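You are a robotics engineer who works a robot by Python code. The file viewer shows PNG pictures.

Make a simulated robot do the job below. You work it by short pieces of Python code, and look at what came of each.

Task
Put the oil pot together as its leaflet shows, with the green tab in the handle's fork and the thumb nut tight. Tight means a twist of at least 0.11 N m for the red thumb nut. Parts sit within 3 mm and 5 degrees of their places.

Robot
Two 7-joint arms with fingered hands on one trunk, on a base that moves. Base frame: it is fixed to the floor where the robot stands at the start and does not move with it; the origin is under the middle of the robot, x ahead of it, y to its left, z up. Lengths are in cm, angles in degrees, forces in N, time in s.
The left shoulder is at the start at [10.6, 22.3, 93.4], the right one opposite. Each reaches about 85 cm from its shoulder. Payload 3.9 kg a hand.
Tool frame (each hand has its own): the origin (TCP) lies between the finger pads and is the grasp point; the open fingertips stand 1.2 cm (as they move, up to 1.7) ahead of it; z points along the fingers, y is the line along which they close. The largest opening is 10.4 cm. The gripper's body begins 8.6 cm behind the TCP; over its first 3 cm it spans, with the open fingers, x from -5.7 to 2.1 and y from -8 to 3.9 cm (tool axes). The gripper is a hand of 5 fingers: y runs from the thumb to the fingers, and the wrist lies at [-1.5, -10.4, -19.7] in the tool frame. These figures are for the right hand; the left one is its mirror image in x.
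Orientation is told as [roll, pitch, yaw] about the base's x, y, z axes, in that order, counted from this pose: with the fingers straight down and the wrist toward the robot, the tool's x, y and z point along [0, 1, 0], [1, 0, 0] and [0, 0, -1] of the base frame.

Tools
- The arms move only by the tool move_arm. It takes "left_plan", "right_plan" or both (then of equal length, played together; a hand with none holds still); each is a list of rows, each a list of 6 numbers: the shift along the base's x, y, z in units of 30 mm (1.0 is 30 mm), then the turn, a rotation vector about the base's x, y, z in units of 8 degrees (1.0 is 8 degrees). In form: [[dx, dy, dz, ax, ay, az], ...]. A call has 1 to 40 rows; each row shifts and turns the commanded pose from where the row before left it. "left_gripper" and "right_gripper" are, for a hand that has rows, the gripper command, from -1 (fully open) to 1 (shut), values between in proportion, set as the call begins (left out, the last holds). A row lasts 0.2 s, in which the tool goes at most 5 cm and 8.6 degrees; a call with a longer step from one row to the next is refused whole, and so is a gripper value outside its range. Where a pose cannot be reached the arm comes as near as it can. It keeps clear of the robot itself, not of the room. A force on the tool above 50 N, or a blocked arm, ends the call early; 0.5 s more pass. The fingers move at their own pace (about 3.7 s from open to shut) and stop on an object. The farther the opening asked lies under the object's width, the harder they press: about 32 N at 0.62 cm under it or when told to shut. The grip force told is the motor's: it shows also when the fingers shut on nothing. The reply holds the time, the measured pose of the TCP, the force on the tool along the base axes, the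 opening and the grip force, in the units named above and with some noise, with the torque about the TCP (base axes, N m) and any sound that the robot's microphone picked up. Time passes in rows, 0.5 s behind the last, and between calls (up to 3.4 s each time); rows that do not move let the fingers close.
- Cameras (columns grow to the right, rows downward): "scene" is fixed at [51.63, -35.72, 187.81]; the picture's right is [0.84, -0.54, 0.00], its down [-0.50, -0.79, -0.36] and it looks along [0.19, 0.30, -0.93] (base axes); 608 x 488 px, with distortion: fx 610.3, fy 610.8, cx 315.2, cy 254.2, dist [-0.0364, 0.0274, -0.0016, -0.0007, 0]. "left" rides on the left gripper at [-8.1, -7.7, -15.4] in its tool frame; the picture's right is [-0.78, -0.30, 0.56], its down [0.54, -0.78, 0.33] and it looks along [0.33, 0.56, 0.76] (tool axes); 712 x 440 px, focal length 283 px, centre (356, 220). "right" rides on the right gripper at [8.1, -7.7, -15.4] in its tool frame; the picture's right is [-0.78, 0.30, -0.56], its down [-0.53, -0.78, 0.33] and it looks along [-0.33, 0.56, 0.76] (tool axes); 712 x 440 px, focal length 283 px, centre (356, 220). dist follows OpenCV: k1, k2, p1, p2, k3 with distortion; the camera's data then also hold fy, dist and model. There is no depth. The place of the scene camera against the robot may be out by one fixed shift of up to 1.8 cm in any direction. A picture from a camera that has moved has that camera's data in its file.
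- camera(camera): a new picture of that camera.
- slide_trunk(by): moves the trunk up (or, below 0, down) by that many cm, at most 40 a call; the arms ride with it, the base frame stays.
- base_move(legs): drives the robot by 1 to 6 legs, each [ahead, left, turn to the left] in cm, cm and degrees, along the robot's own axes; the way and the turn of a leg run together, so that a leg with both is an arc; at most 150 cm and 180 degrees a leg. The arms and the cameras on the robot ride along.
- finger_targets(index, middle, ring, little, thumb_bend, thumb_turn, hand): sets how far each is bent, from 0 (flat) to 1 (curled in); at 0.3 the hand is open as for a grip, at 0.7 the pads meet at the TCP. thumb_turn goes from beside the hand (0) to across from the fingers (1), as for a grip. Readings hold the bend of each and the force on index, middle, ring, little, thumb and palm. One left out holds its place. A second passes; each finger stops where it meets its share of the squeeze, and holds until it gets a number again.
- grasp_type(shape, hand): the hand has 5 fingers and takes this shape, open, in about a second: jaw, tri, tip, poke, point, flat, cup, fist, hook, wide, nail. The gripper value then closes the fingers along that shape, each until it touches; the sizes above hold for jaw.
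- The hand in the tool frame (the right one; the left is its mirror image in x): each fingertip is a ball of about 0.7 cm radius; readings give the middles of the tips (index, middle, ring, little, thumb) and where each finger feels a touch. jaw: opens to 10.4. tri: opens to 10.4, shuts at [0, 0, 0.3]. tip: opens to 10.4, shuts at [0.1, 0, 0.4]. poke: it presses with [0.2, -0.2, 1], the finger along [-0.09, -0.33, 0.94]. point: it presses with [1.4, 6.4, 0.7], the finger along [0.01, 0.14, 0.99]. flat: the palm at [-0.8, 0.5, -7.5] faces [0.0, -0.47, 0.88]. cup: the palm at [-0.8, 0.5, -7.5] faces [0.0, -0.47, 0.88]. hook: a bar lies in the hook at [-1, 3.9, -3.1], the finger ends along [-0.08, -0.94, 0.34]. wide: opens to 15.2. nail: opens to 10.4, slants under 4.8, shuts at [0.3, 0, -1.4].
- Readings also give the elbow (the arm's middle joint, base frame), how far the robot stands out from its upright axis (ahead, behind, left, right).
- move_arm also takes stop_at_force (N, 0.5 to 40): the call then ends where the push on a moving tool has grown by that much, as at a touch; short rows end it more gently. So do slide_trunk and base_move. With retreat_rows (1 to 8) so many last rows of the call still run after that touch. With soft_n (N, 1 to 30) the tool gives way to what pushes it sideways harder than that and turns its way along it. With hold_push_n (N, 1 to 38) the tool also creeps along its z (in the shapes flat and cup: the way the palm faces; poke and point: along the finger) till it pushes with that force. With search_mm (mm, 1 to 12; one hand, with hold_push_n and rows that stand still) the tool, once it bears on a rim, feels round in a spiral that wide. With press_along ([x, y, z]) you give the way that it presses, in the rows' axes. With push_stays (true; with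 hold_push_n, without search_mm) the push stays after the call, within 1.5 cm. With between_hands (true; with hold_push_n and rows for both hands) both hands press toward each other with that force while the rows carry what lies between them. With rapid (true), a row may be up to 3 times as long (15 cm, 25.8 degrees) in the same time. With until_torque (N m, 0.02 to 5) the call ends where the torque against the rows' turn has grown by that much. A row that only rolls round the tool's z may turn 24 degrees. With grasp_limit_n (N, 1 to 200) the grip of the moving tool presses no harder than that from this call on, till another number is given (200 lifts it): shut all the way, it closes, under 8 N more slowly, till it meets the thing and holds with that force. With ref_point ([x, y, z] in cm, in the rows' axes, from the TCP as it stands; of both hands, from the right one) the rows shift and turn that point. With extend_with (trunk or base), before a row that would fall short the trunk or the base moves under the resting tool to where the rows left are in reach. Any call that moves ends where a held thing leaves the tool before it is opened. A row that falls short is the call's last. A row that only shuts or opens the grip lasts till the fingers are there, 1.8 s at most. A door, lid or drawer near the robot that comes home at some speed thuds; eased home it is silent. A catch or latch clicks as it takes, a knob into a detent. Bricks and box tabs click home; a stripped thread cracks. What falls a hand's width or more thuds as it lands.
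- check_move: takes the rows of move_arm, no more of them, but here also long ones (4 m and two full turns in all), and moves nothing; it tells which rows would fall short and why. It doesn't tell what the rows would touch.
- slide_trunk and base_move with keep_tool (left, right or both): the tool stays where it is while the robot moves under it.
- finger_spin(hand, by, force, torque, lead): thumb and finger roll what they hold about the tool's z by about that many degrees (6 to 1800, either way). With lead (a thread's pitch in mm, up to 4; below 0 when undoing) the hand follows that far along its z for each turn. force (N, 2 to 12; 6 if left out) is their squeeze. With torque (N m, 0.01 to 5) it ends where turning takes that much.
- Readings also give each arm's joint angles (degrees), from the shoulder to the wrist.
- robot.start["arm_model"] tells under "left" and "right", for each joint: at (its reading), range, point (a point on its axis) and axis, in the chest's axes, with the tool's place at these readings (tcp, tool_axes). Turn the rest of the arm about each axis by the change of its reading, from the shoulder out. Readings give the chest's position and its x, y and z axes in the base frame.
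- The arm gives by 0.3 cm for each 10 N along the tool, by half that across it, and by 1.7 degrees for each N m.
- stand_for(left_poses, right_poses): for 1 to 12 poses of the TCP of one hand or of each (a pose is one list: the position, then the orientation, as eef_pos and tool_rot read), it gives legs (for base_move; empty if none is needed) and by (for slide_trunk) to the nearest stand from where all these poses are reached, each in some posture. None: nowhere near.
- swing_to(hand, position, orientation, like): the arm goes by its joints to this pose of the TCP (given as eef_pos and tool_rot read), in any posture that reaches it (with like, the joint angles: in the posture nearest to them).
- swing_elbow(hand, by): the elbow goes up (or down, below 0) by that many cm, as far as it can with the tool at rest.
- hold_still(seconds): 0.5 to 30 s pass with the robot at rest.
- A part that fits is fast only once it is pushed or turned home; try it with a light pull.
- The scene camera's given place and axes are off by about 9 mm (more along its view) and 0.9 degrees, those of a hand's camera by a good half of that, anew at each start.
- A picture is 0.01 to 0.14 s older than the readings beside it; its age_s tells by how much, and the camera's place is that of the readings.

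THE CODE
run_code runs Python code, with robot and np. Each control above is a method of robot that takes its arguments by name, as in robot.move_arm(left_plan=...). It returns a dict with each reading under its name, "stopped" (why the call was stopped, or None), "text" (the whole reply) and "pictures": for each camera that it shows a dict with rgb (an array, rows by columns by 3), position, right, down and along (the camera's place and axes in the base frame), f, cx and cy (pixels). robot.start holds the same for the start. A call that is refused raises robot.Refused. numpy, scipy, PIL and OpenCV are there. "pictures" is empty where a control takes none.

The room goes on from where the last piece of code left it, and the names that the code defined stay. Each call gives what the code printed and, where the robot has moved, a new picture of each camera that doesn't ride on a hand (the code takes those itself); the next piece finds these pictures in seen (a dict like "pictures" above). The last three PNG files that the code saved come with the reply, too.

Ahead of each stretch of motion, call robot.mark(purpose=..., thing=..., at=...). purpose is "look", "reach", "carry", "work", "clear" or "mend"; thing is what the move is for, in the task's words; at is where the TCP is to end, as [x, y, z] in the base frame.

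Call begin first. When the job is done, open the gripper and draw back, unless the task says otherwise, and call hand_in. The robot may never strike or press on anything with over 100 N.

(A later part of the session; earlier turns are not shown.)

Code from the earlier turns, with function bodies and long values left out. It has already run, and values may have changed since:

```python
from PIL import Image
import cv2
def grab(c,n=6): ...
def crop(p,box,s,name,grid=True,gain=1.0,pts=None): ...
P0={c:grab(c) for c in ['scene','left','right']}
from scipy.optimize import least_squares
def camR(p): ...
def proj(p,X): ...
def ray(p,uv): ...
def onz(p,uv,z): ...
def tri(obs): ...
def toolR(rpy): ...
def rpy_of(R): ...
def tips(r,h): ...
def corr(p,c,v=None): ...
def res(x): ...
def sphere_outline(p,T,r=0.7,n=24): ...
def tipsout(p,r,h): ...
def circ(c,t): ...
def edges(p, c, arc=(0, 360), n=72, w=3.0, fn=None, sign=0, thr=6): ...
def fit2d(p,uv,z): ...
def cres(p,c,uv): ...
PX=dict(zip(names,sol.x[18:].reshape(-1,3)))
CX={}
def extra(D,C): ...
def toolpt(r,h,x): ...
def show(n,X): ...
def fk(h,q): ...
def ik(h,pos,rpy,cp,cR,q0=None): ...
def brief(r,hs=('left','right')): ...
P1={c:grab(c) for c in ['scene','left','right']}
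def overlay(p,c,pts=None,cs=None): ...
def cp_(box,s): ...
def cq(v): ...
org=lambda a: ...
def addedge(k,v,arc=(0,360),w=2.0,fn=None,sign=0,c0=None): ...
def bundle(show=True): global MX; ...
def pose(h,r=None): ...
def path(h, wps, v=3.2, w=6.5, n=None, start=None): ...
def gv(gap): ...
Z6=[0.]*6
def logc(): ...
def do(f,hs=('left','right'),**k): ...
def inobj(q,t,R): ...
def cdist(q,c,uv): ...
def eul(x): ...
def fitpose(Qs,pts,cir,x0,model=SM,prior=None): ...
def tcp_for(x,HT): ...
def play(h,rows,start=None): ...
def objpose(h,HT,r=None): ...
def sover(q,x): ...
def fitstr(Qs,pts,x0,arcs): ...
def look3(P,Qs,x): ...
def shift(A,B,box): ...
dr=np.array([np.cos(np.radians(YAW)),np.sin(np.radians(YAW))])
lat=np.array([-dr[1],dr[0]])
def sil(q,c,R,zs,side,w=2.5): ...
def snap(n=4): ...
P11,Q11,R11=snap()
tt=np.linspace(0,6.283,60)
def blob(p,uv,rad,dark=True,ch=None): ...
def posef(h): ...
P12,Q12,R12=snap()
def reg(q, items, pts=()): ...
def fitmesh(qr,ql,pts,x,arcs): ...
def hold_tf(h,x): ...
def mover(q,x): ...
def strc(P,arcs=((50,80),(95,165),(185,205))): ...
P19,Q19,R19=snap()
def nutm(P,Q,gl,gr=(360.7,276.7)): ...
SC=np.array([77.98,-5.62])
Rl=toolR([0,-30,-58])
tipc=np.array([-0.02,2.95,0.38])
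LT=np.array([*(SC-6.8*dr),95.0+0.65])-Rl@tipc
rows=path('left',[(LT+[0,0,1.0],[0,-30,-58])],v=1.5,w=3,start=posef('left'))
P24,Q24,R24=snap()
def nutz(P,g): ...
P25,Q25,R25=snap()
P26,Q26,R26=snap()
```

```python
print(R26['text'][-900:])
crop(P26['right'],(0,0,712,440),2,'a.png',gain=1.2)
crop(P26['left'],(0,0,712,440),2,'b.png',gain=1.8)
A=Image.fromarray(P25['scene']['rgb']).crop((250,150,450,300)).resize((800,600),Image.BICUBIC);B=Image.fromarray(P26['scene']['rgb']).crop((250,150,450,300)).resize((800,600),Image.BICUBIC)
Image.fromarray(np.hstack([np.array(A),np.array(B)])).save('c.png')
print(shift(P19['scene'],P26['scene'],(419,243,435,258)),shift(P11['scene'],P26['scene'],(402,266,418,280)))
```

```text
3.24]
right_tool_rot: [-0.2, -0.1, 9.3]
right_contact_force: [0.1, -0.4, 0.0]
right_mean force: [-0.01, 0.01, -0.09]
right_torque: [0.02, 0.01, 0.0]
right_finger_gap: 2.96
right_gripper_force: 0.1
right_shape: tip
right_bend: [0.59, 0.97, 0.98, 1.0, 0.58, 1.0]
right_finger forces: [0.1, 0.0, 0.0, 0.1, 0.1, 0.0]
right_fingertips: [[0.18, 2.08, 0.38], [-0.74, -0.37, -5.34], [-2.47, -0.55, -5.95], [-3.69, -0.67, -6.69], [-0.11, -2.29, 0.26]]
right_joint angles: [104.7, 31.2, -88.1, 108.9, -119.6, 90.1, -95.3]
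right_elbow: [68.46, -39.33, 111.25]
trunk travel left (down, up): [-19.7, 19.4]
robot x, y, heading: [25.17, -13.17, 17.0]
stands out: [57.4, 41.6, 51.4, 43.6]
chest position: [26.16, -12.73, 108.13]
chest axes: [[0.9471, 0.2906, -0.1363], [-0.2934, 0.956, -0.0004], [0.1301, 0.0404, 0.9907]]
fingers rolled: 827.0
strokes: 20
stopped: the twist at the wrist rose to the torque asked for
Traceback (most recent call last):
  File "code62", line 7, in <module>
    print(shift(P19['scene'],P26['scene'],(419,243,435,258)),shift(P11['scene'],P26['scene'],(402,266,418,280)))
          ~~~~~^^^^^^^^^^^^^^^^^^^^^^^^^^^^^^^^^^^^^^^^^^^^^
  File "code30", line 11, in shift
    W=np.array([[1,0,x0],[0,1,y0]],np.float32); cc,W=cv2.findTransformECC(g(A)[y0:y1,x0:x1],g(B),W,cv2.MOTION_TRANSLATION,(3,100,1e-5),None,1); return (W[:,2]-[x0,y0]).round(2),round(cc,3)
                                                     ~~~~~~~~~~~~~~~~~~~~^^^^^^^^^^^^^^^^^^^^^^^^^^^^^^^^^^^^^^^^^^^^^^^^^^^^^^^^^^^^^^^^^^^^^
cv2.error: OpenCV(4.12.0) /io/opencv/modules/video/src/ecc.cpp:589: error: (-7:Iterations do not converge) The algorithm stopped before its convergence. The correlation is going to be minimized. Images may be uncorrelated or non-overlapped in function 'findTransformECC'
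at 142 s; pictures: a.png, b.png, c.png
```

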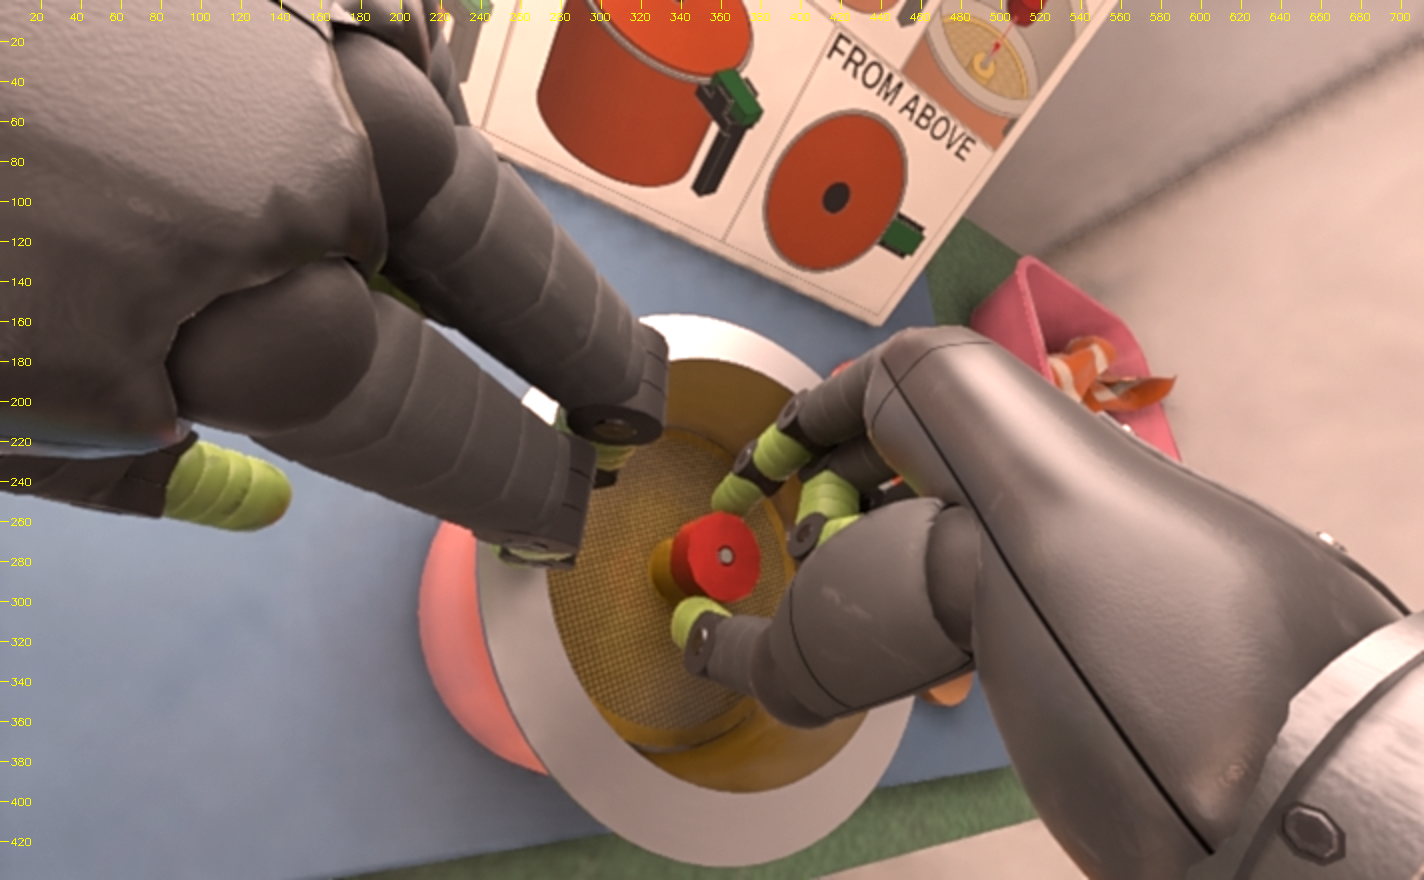

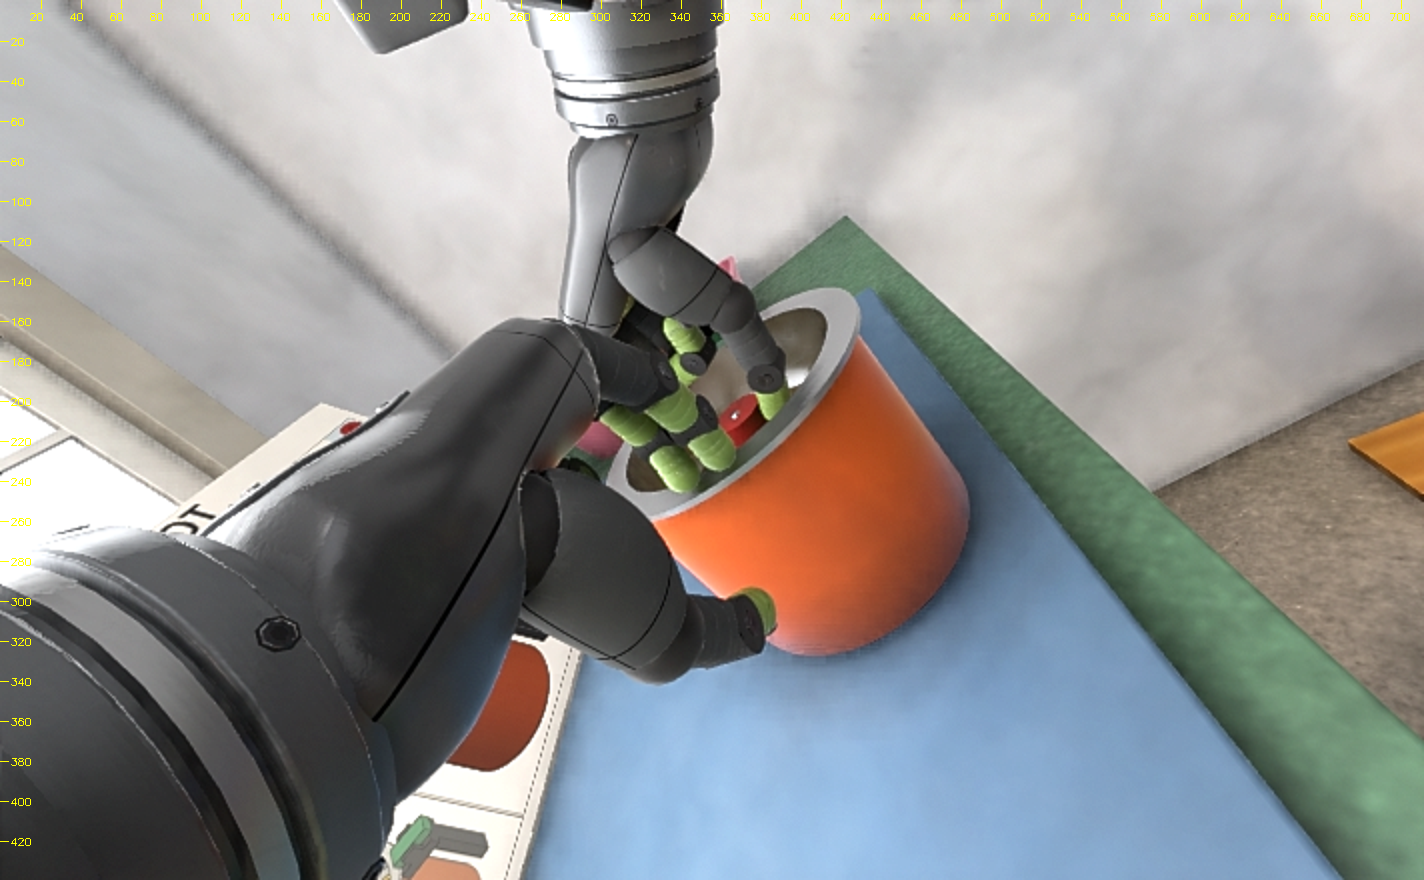

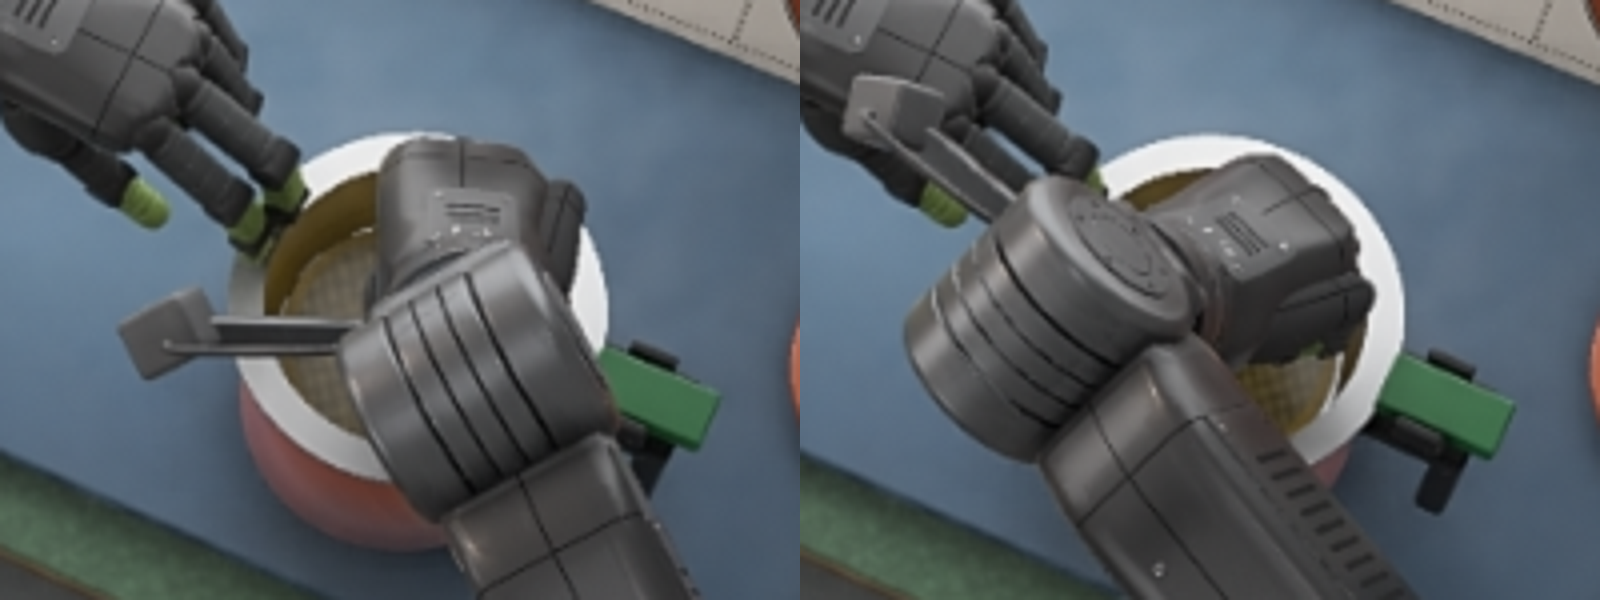

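```python
def ecc(A,B,box,init=(0,0),fn=None):
    x0,y0,x1,y1=box; fn=fn or (lambda a:a.mean(2)); g=lambda p:fn(p['rgb'].astype(np.float32)).astype(np.float32)
    W=np.array([[1,0,x0+init[0]],[0,1,y0+init[1]]],np.float32); cc,W=cv2.findTransformECC(g(A)[y0:y1,x0:x1],g(B),W,cv2.MOTION_TRANSLATION,(3,100,1e-5),None,1); return (W[:,2]-[x0,y0]).round(2),round(cc,3)
def m3(A,B,box,z,init=(0,0),fn=None):
    s,cc=ecc(A,B,box,init,fn); u=np.array([(box[0]+box[2])/2,(box[1]+box[3])/2]); q=Q26['scene']; d=(onz(q,u+s,z)-onz(q,u,z))[:2]; return 'along %.2f lat %.2f cc %.3f'%(d@dr,d@lat,cc)
grn=lambda a:a[...,1]-a[...,2]
print('tab',m3(P11['scene'],P26['scene'],(392,232,434,266),95.5,(-1,3),grn))
print('grip bar',m3(P11['scene'],P26['scene'],(401,267,418,280),87,(-1,3)))
print('far prong',m3(P11['scene'],P26['scene'],(405,230,424,239),95.7,(-1,3)))
for P,n in((P24,24),(P25,25),(P26,26)):
    q=Q24['left'].copy(); q['rgb']=P['left']['rgb']
    A=sil(q,CX['pot_in'],7.0,np.linspace(86,92,8),1,4);B=sil(q,CX['pot_in'],7.0,np.linspace(86,92,8),-1,4)
    e=np.vstack([edges(q,[*SC,95.0,6.11],arc=ar,w=3.5) for ar in[(75,115),(165,275)]]); X=onz(q,e,95.0)
    c=least_squares(lambda c:cdist(q,[c[0],c[1],c[2],6.11],e),[*SC,95],loss='soft_l1',f_scale=.3).x
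    print(n,np.array(A),np.array(B),c,ecc(P24['left'],P['left'],(400,290,470,335),fn=lambda a:a[...,0]-a[...,2]),ecc(P24['left'],P['left'],(405,95,450,130)))
crop(P26['scene'],(375,215,445,285),12,'a.png',gain=1.8);crop(P19['scene'],(375,215,445,285),12,'b.png',gain=1.8)
```

```text
tab along -0.08 lat -0.45 cc 0.997
grip bar along -0.04 lat -0.45 cc 0.993
far prong along 0.00 lat -0.40 cc 0.969
24 [  7.12   0.21 -39.82] [  6.88   0.01 -39.82] [77.96 -5.58 94.97] (array([0., 0.]), 1.0) (array([0., 0.]), 1.0)
25 [  7.07   0.22 -39.82] [  6.88   0.01 -39.82] [77.91 -5.52 94.93] (array([0.44, 1.08]), 0.999) (array([0.19, 0.36]), 0.997)
26 [  6.99   0.15 -39.82] [  7.07   0.01 -39.82] [77.76 -5.64 94.95] (array([ 1.75, -0.53]), 1.0) (array([0.6 , 0.14]), 0.992)
at 142 s; pictures: a.png, b.png
```

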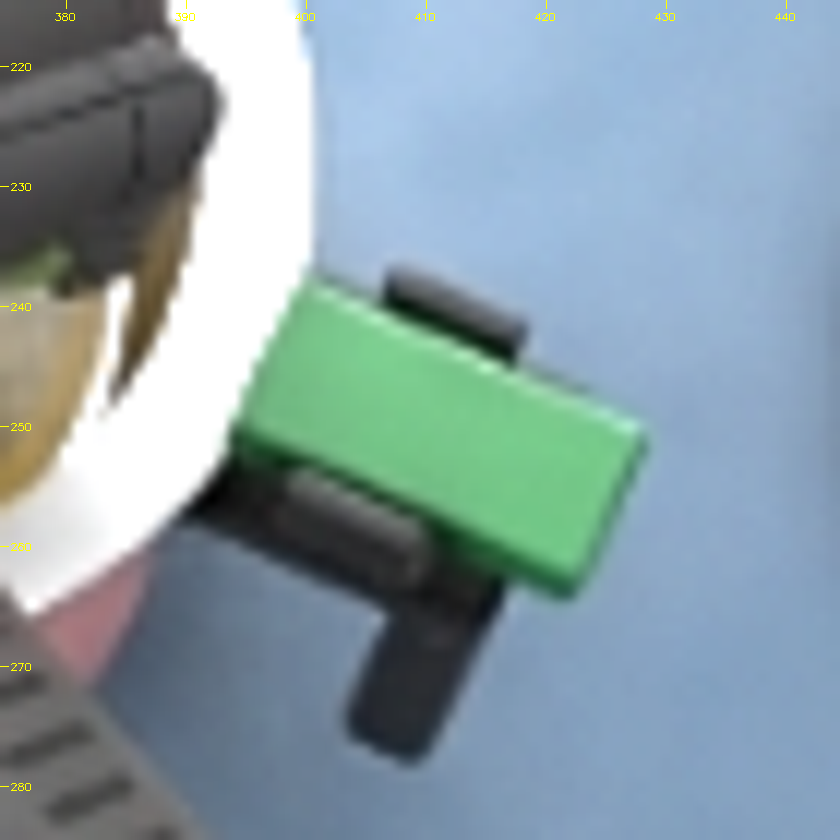

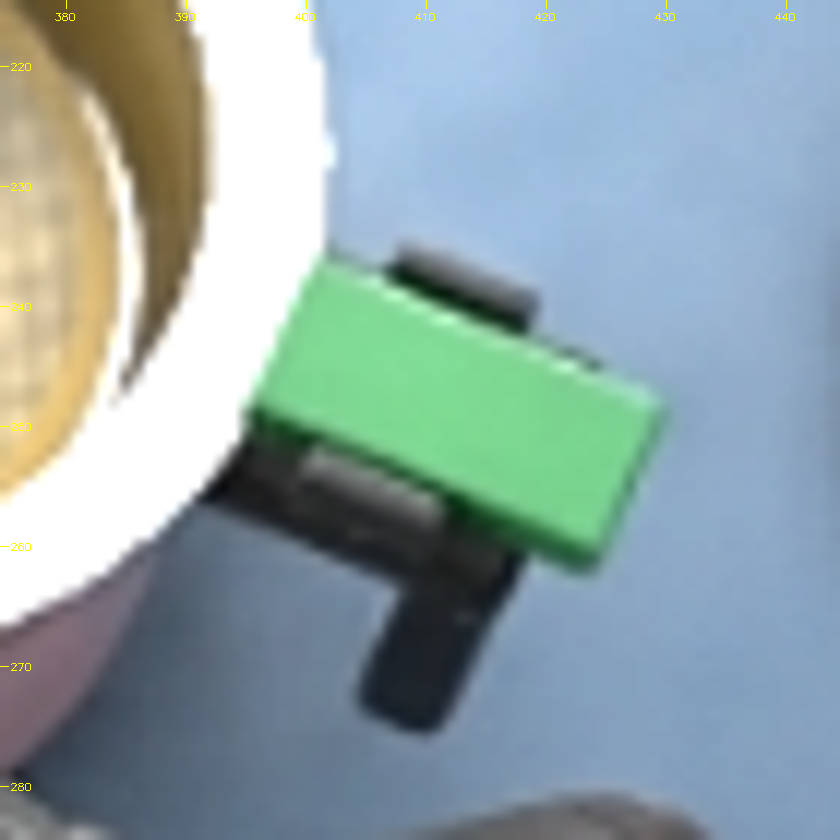

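```python
K=PX['knob']
def kov(q): return np.vstack([proj(q,circ([K[0],K[1],z,1.5],np.linspace(0,6.283,40))) for z in(86.9,85.7)])
crop(P1['left'],(660,5,712,60),16,'a.png',gain=3,pts=kov(cq('left1')))
crop(P11['right'],(335,115,395,175),14,'b.png',gain=2,pts=kov(cq('right11')))
crop(P0['right'],(328,32,364,68),22,'c.png',gain=2,pts=kov(cq('right0')))
```

```text
at 142 s; pictures: a.png, b.png, c.png
```

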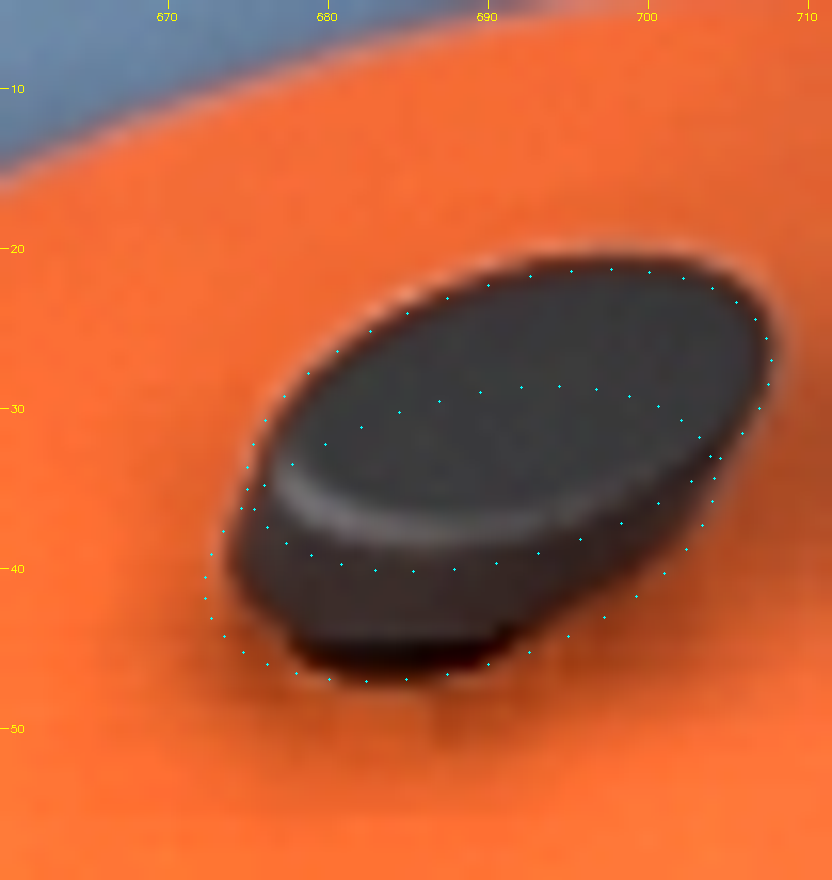

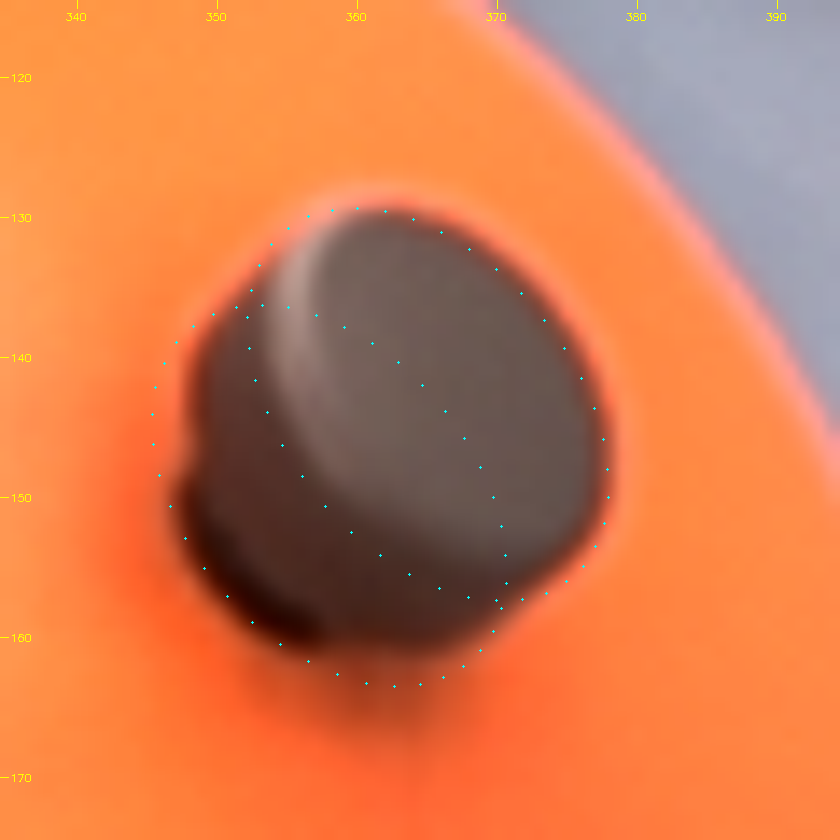

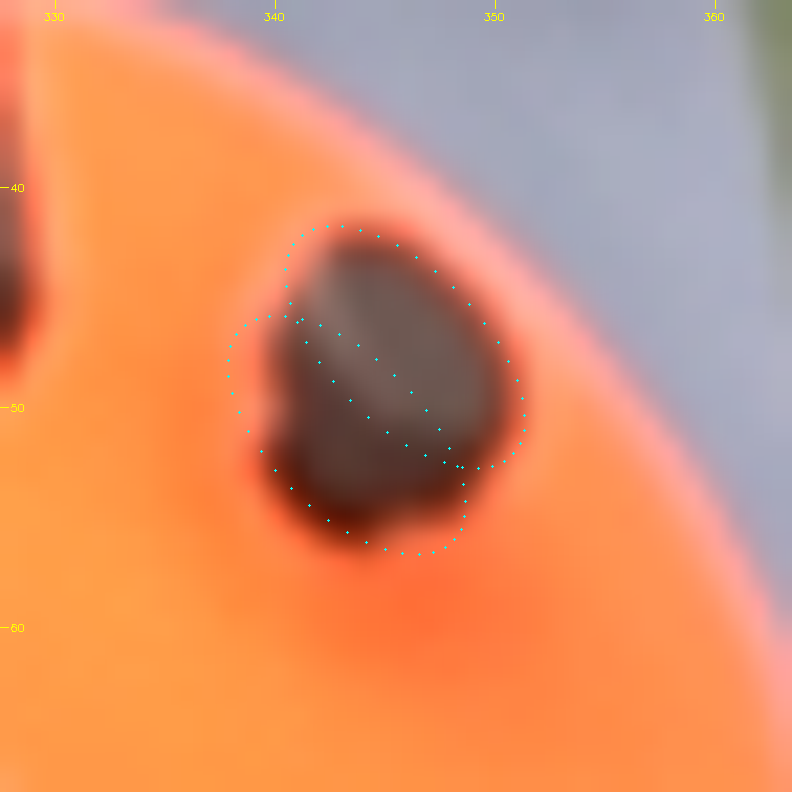

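```python
t,R=posef('right'); KT=np.array([99.15,-18.1,86.73])
rr=path('right',[(t+[0,0,4.5],None),(t+[4,-2.5,7.8],None),([94,-15.5,99.5],None),(KT+[0,0,3.5],[0,0,10])],v=2.8,start=(t,R))
tl,Rl=posef('left')
lr=[Z6]*2+path('left',[(tl+[*(-.4*dr),1.3],None),([*(SC-16.5*dr),97.0],None)],v=1.6,start=(tl,Rl))
lr+=[Z6]*(len(rr)-len(lr))
for t,R in play('right',rr): print(t,end=' ')
ck=robot.check_move(left_plan=lr,right_plan=rr)['text']; print(ck)
if ck.startswith('every row'):
    robot.mark(purpose='reach',thing='lid',at=KT.tolist())
    r=do(robot.move_arm,left_plan=lr,right_plan=rr,right_gripper=gv(4.8))
    P27,Q27,R27=snap()
    crop(P27['right'],(200,160,460,400),4,'a.png',gain=1.3,pts=np.vstack([kov(Q27['right']),proj(Q27['right'],circ(CX['lid'],tt))]))
    crop(P27['left'],(320,120,460,260),8,'b.png',gain=2)
    crop(P27['scene'],(295,170,440,295),8,'c.png',gain=1.3)
    print(strc(P27,((0,290),)))
```

```text
[77.9  -5.75 94.17] [77.9  -5.75 96.02] [78.22 -5.95 98.7 ] [ 80.06  -7.1  100.41] [ 82.32  -8.51 101.04] [ 84.68  -9.98 100.94] [ 87.04 -11.43 100.75] [ 89.39 -12.88 100.46] [ 91.75 -14.29 100.05] [ 94.1  -15.62  99.43] [ 96.   -16.63  97.73] [ 97.32 -17.32  95.39] [ 98.33 -17.81  92.85] [ 98.87 -18.05  91.1 ] [ 99.12 -18.15  90.21] every row is in reach
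left fingertips at the last pose, as now bent (base frame): [[69.8, 5.6, 97.6], [71.3, 6.5, 97.6], [69.5, 12.6, 100.9], [70.2, 13.5, 101.4], [67.9, 10.5, 94.7]]
right fingertips at the last pose, as now bent (base frame): [[101.3, -17.6, 89.8], [99.0, -18.9, 95.5], [99.0, -20.6, 96.2], [99.1, -21.8, 96.9], [97.0, -18.5, 89.9]]
t 145.0 stopped: None
left pos [69.1, 8.41, 96.58] rot [0.2, -29.9, -57.8] F [-0.6, -1.0, 0.5] T [-0.01, 0.0, -0.02] gap 4.44 gf 0.1 ff [0.0, 0.0, 0.0, 0.1, 0.0, 0.1]
   q [83.6, 55.9, -70.1, 109.1, 119.4, -40.3, -37.3] elbow [34.22, 40.07, 103.19] tips [[-0.88, 2.92, 0.31], [0.89, 2.88, 0.44], [2.48, -0.71, -5.42], [3.61, -0.84, -6.23], [-0.03, -3.01, 0.34]]
right pos [99.26, -17.97, 90.19] rot [0.2, -0.1, 10.0] F [-0.1, -0.6, 0.2] T [-0.01, 0.01, -0.02] gap 4.76 gf 0.0 ff [0.1, 0.0, 0.0, 0.1, 0.0, 0.0]
   q [98.1, 38.1, -85.7, 70.3, -115.8, 65.8, -136.2] elbow [67.87, -42.97, 107.65] tips [[-0.06, 3.08, 0.35], [-0.78, -0.39, -4.76], [-2.53, -0.7, -5.45], [-3.62, -0.82, -6.19], [0.0, -3.17, 0.31]]
   left joints allow a turn about the tool's z of : [160.0, -20.0]
   right joints allow a turn about the tool's z of : [80.0, -20.0]
(array([-0.36, -0.1 ]), array([-0.15, -0.13]), np.float64(0.026))
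at 145 s; pictures: scene, a.png, b.png, c.png
```

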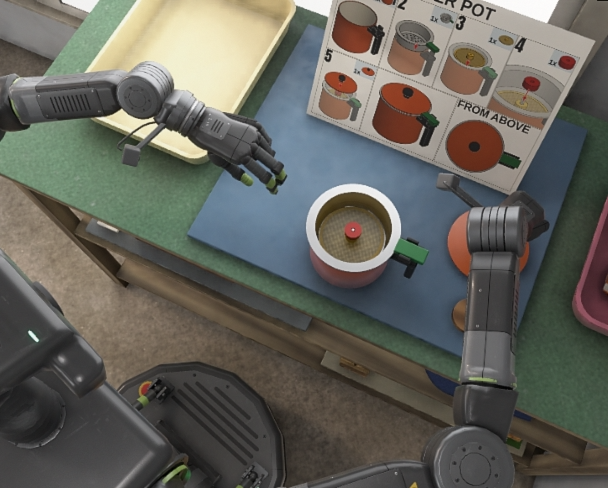

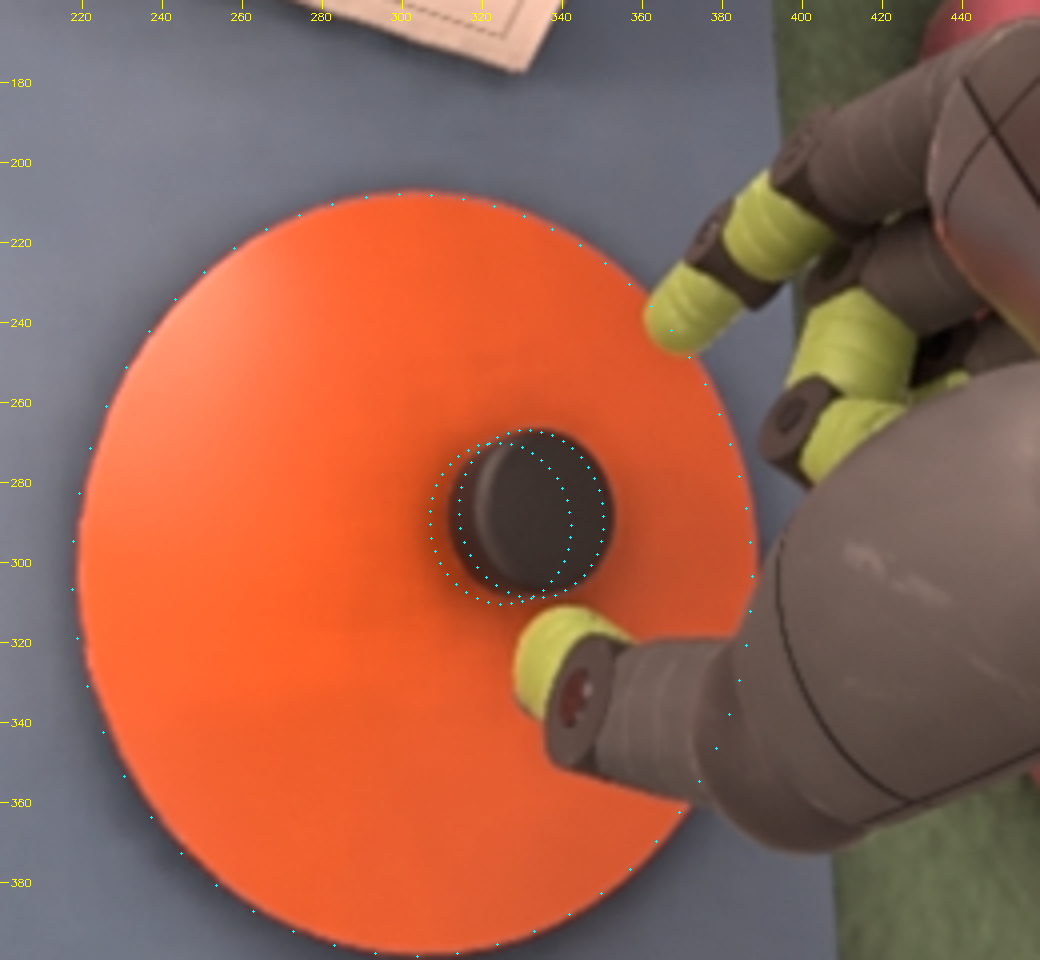

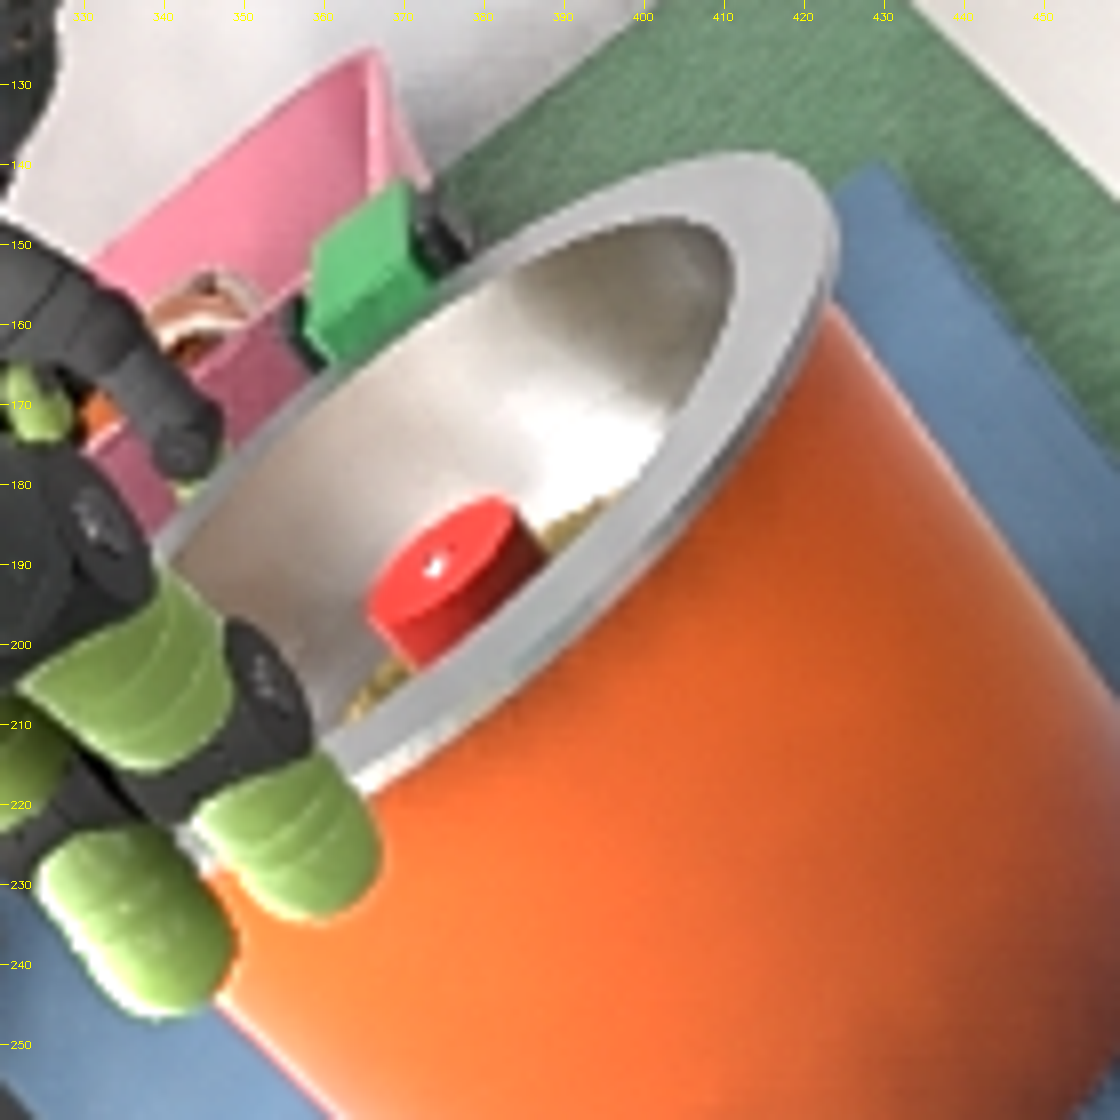

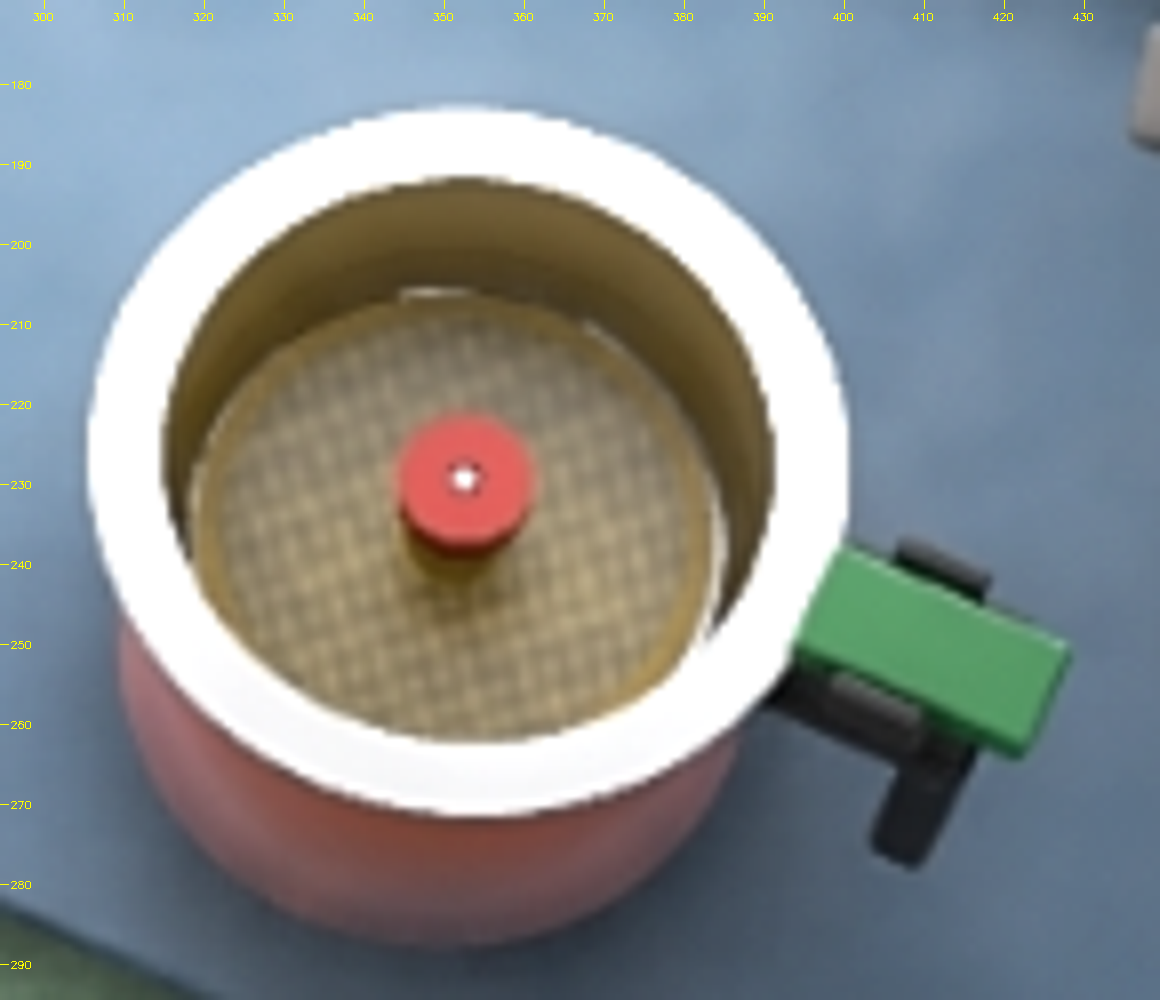

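```python
def heights(q,hole,ztop,items):
    C=onz(q,hole,ztop); out=[]
    for R_,uv in items: out.append(round(ztop-least_squares(lambda z:cdist(q,[C[0],C[1],z[0],R_],np.array(uv)),[ztop-1.5]).x[0],2))
    return C,out
a=cp_((305,230),8); b=cp_((250,160),5)
print('tight: below nut top (nut bottom, hub base)',heights(Q26['right'],a(464,383),93.62,[(1.39,[a(241,400),a(255,470)]),(1.11,[a(152,440),a(165,500),a(175,365)])]))
print('hub alone: below hub top (hub base)',heights(Q12['right'],b(569,580),86.07,[(1.11,[b(435,585),b(447,545)])]))
e=edges(Q27['right'],CX['lid'],arc=(-20,215),w=4,fn=lambda a:a[...,0]-a[...,2],sign=-1)
L=least_squares(lambda c:cdist(Q27['right'],[c[0],c[1],84.29,c[2]],e),[99,-18,7.2],loss='soft_l1').x; print('lid',L)
k=cp_((200,160),4); ke=[k(616,520),k(600,465),k(565,434),k(597,572)]; kb=[k(447,515),k(455,553),k(460,472)]
print('knob top/bottom',[least_squares(lambda z:cdist(Q27['right'],[L[0],L[1],z[0],1.43],np.array(u)),[86.5]).x for u in(ke,kb)], posef('right')[0])
print('pot shift',m3(P11['scene'],P27['scene'],(306,255,345,292),87,(-1,1),lambda a:a[...,0]-a[...,2]),m3(P11['scene'],P27['scene'],(335,274,385,292),85,(-1,1),lambda a:a[...,0]-a[...,2]),'strainer',strc(P27,((0,290),))[0]@dr,strc(P27,((0,290),))[0]@lat)
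```

```text
tight: below nut top (nut bottom, hub base) (array([77.85, -5.72, 93.62]), [np.float64(1.09), np.float64(3.1)])
hub alone: below hub top (hub base) (array([ 88.52, -26.77,  86.07]), [np.float64(1.53)])
lid [ 99.15 -18.2    7.24]
knob top/bottom [array([87.24]), array([86.01])] [ 99.24 -17.99  90.25]
pot shift along 0.16 lat -0.35 cc 0.968 along 0.02 lat -0.11 cc 0.998 strainer -0.10692902975243103 -0.3555115547709058
at 145 s; pictures: none, as the robot has not moved
```

```python
KT=np.array([99.2,-18.18,86.85])
robot.mark(purpose='reach',thing='lid',at=KT.tolist())
r=do(robot.move_arm,hs=['right'],right_plan=path('right',[(KT,[0,0,10])],v=1.6,start=posef('right')))
r=do(robot.move_arm,hs=['right'],right_plan=[Z6],right_gripper=1,grasp_limit_n=14)
P28,Q28,R28=snap()
crop(P28['right'],(230,160,460,400),4,'a.png',gain=1.3,pts=np.vstack([proj(Q28['right'],circ([99.15,-18.2,84.29,7.24],tt)),tipsout(Q28['right'],R28,'right')]))
```

```text
t 146.5 stopped: None
right pos [99.16, -18.15, 86.81] rot [0.0, 0.3, 9.8] F [0.6, 0.1, 0.2] T [-0.02, 0.01, 0.02] gap 4.76 gf 0.0 ff [0.0, 0.1, 0.0, 0.0, 0.0, 0.0]
   q [95.1, 38.3, -86.8, 70.4, -117.7, 63.1, -134.9] elbow [67.56, -43.09, 106.45] tips [[-0.06, 3.08, 0.35], [-0.78, -0.39, -4.76], [-2.53, -0.7, -5.45], [-3.62, -0.82, -6.19], [0.0, -3.17, 0.31]]
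   right joints allow a turn about the tool's z of : [80.0, -20.0]
t 148.5 stopped: None
right pos [99.13, -18.17, 86.76] rot [0.0, 0.3, 9.8] F [-0.6, -0.9, -0.3] T [0.04, 0.02, 0.0] gap 2.38 gf 13.6 ff [12.4, 0.0, 0.1, 0.0, 12.7, 0.1]
   q [95.1, 38.3, -86.8, 70.5, -117.7, 63.1, -134.8] elbow [67.65, -43.04, 106.42] tips [[0.04, 1.73, 0.35], [-0.83, -0.38, -5.36], [-2.49, -0.66, -6.09], [-3.59, -0.68, -6.64], [0.01, -2.14, 0.32]]
   left_mean force : [-0.23, -0.03, 0.09]
   right_mean force : [-0.09, -0.22, 0.17]
   right_touch : [[0.0, 1.26, 0.33], None, None, None, [0.0, -1.62, 0.37]]
   right joints allow a turn about the tool's z of : [80.0, -20.0]
at 148 s; pictures: scene, a.png
```

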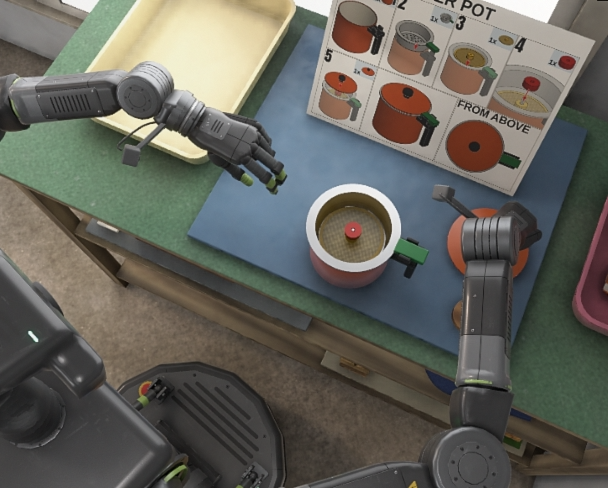

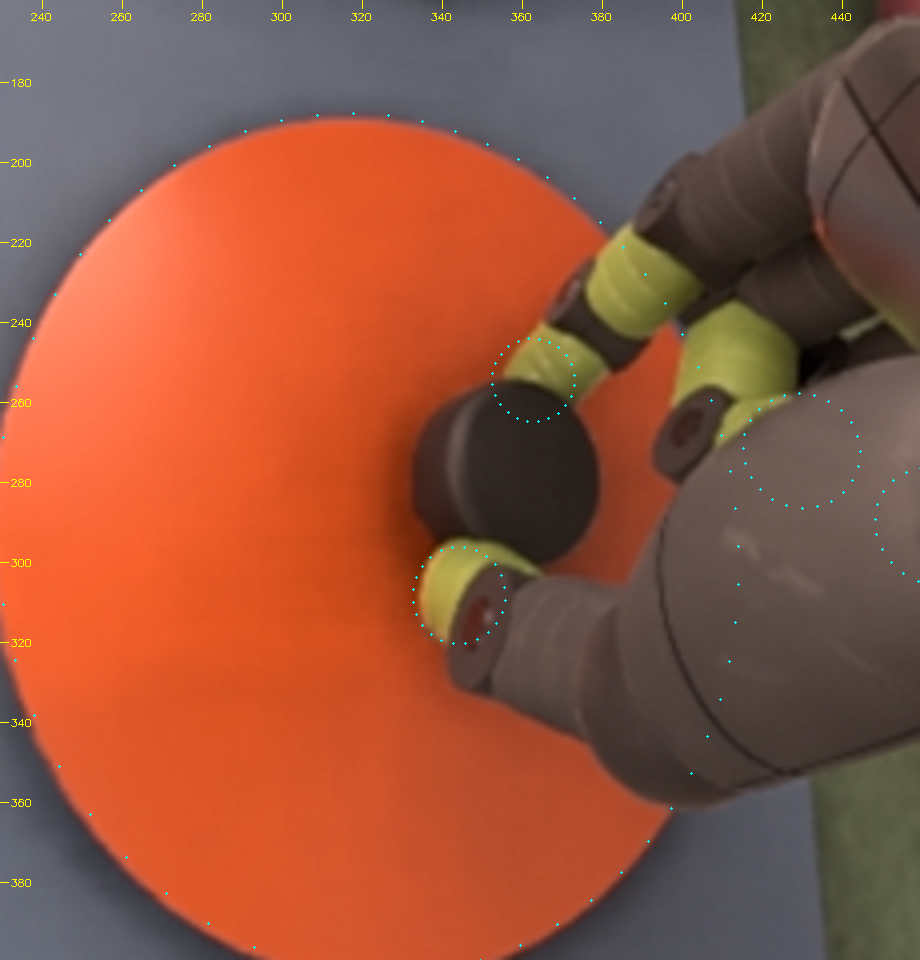

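```python
SC=np.array([77.79,-5.64])
rows=path('right',[(KT+[-.2,.1,7],None),([96.5,-16.3,100.3],None),([87,-10.6,102],None),([SC[0]+.18,SC[1]+.03,99.7],[0,0,10])],v=2.5,start=posef('right'))
for t,R in play('right',rows): print(t,end=' ')
ck=robot.check_move(right_plan=rows)['text']; print(ck)
if ck.startswith('every row'):
    robot.mark(purpose='carry',thing='lid',at=[78.0,-5.6,97.8])
    r=do(robot.move_arm,hs=['right'],right_plan=rows)
    P29,Q29,R29=snap()
    t0,R0_=pose('right',R28); HL=(R0_.T@(np.array([99.05,-18.2,84.29])-t0),R0_.T)
    xl=objpose('right',HL); print(xl)
    LC=[0,0,0,7.24]
    def lover(q,x): o=inobj(q,x[:3],eul(x[3:])); return np.vstack([proj(o,circ(LC,tt)),proj(q,circ([*SC,95.01,7.61],tt))])
    crop(P29['right'],(190,160,460,430),4,'a.png',gain=1.2,pts=lover(Q29['right'],xl))
    crop(P29['left'],(310,105,450,245),8,'b.png',gain=2,pts=lover(Q29['left'],xl))
    crop(P29['scene'],(295,165,440,295),7,'c.png',gain=1.2,pts=lover(Q29['scene'],xl))
```

```text
[ 99.13 -18.17  87.57] [ 99.11 -18.16  89.18] [ 99.07 -18.12  91.61] [ 98.99 -18.05  94.03] [ 98.56 -17.74  96.38] [ 97.75 -17.16  98.59] [ 96.42 -16.23 100.34] [ 94.47 -14.99 101.06] [ 92.43 -13.76 101.5 ] [ 90.36 -12.53 101.79] [ 88.27 -11.32 101.96] [ 86.17 -10.11 101.97] [ 84.08  -8.92 101.72] [ 82.    -7.77 101.23] [ 79.97  -6.66 100.54] [78.63 -5.94 99.99] [77.96 -5.59 99.69] every row is in reach
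right fingertips at the last pose, as now bent (base frame): [[79.7, -5.4, 99.4], [77.7, -6.5, 105.2], [77.7, -8.2, 105.9], [77.9, -9.3, 106.5], [75.9, -6.0, 99.4]]
t 152.3 stopped: None
right pos [78.16, -5.64, 99.74] rot [-0.2, -0.1, 10.2] F [-0.2, 0.9, -1.3] T [0.0, 0.0, 0.0] gap 2.38 gf 13.7 ff [12.4, 0.0, 0.0, 0.0, 12.5, 0.1]
   q [110.1, 30.3, -83.0, 105.7, -113.0, 94.3, -100.6] elbow [68.23, -38.87, 114.25] tips [[0.04, 1.73, 0.35], [-0.79, -0.29, -5.84], [-2.57, -0.49, -6.57], [-3.75, -0.62, -7.0], [0.01, -2.14, 0.32]]
   right_touch : [[0.02, 1.26, 0.38], None, None, None, [0.03, -1.59, 0.27]]
   right joints allow a turn about the tool's z of : [120.0, -50.0]
[78.1  -5.68 97.27 -0.13 -0.43  0.4 ]
at 152 s; pictures: scene, a.png, b.png, c.png
```

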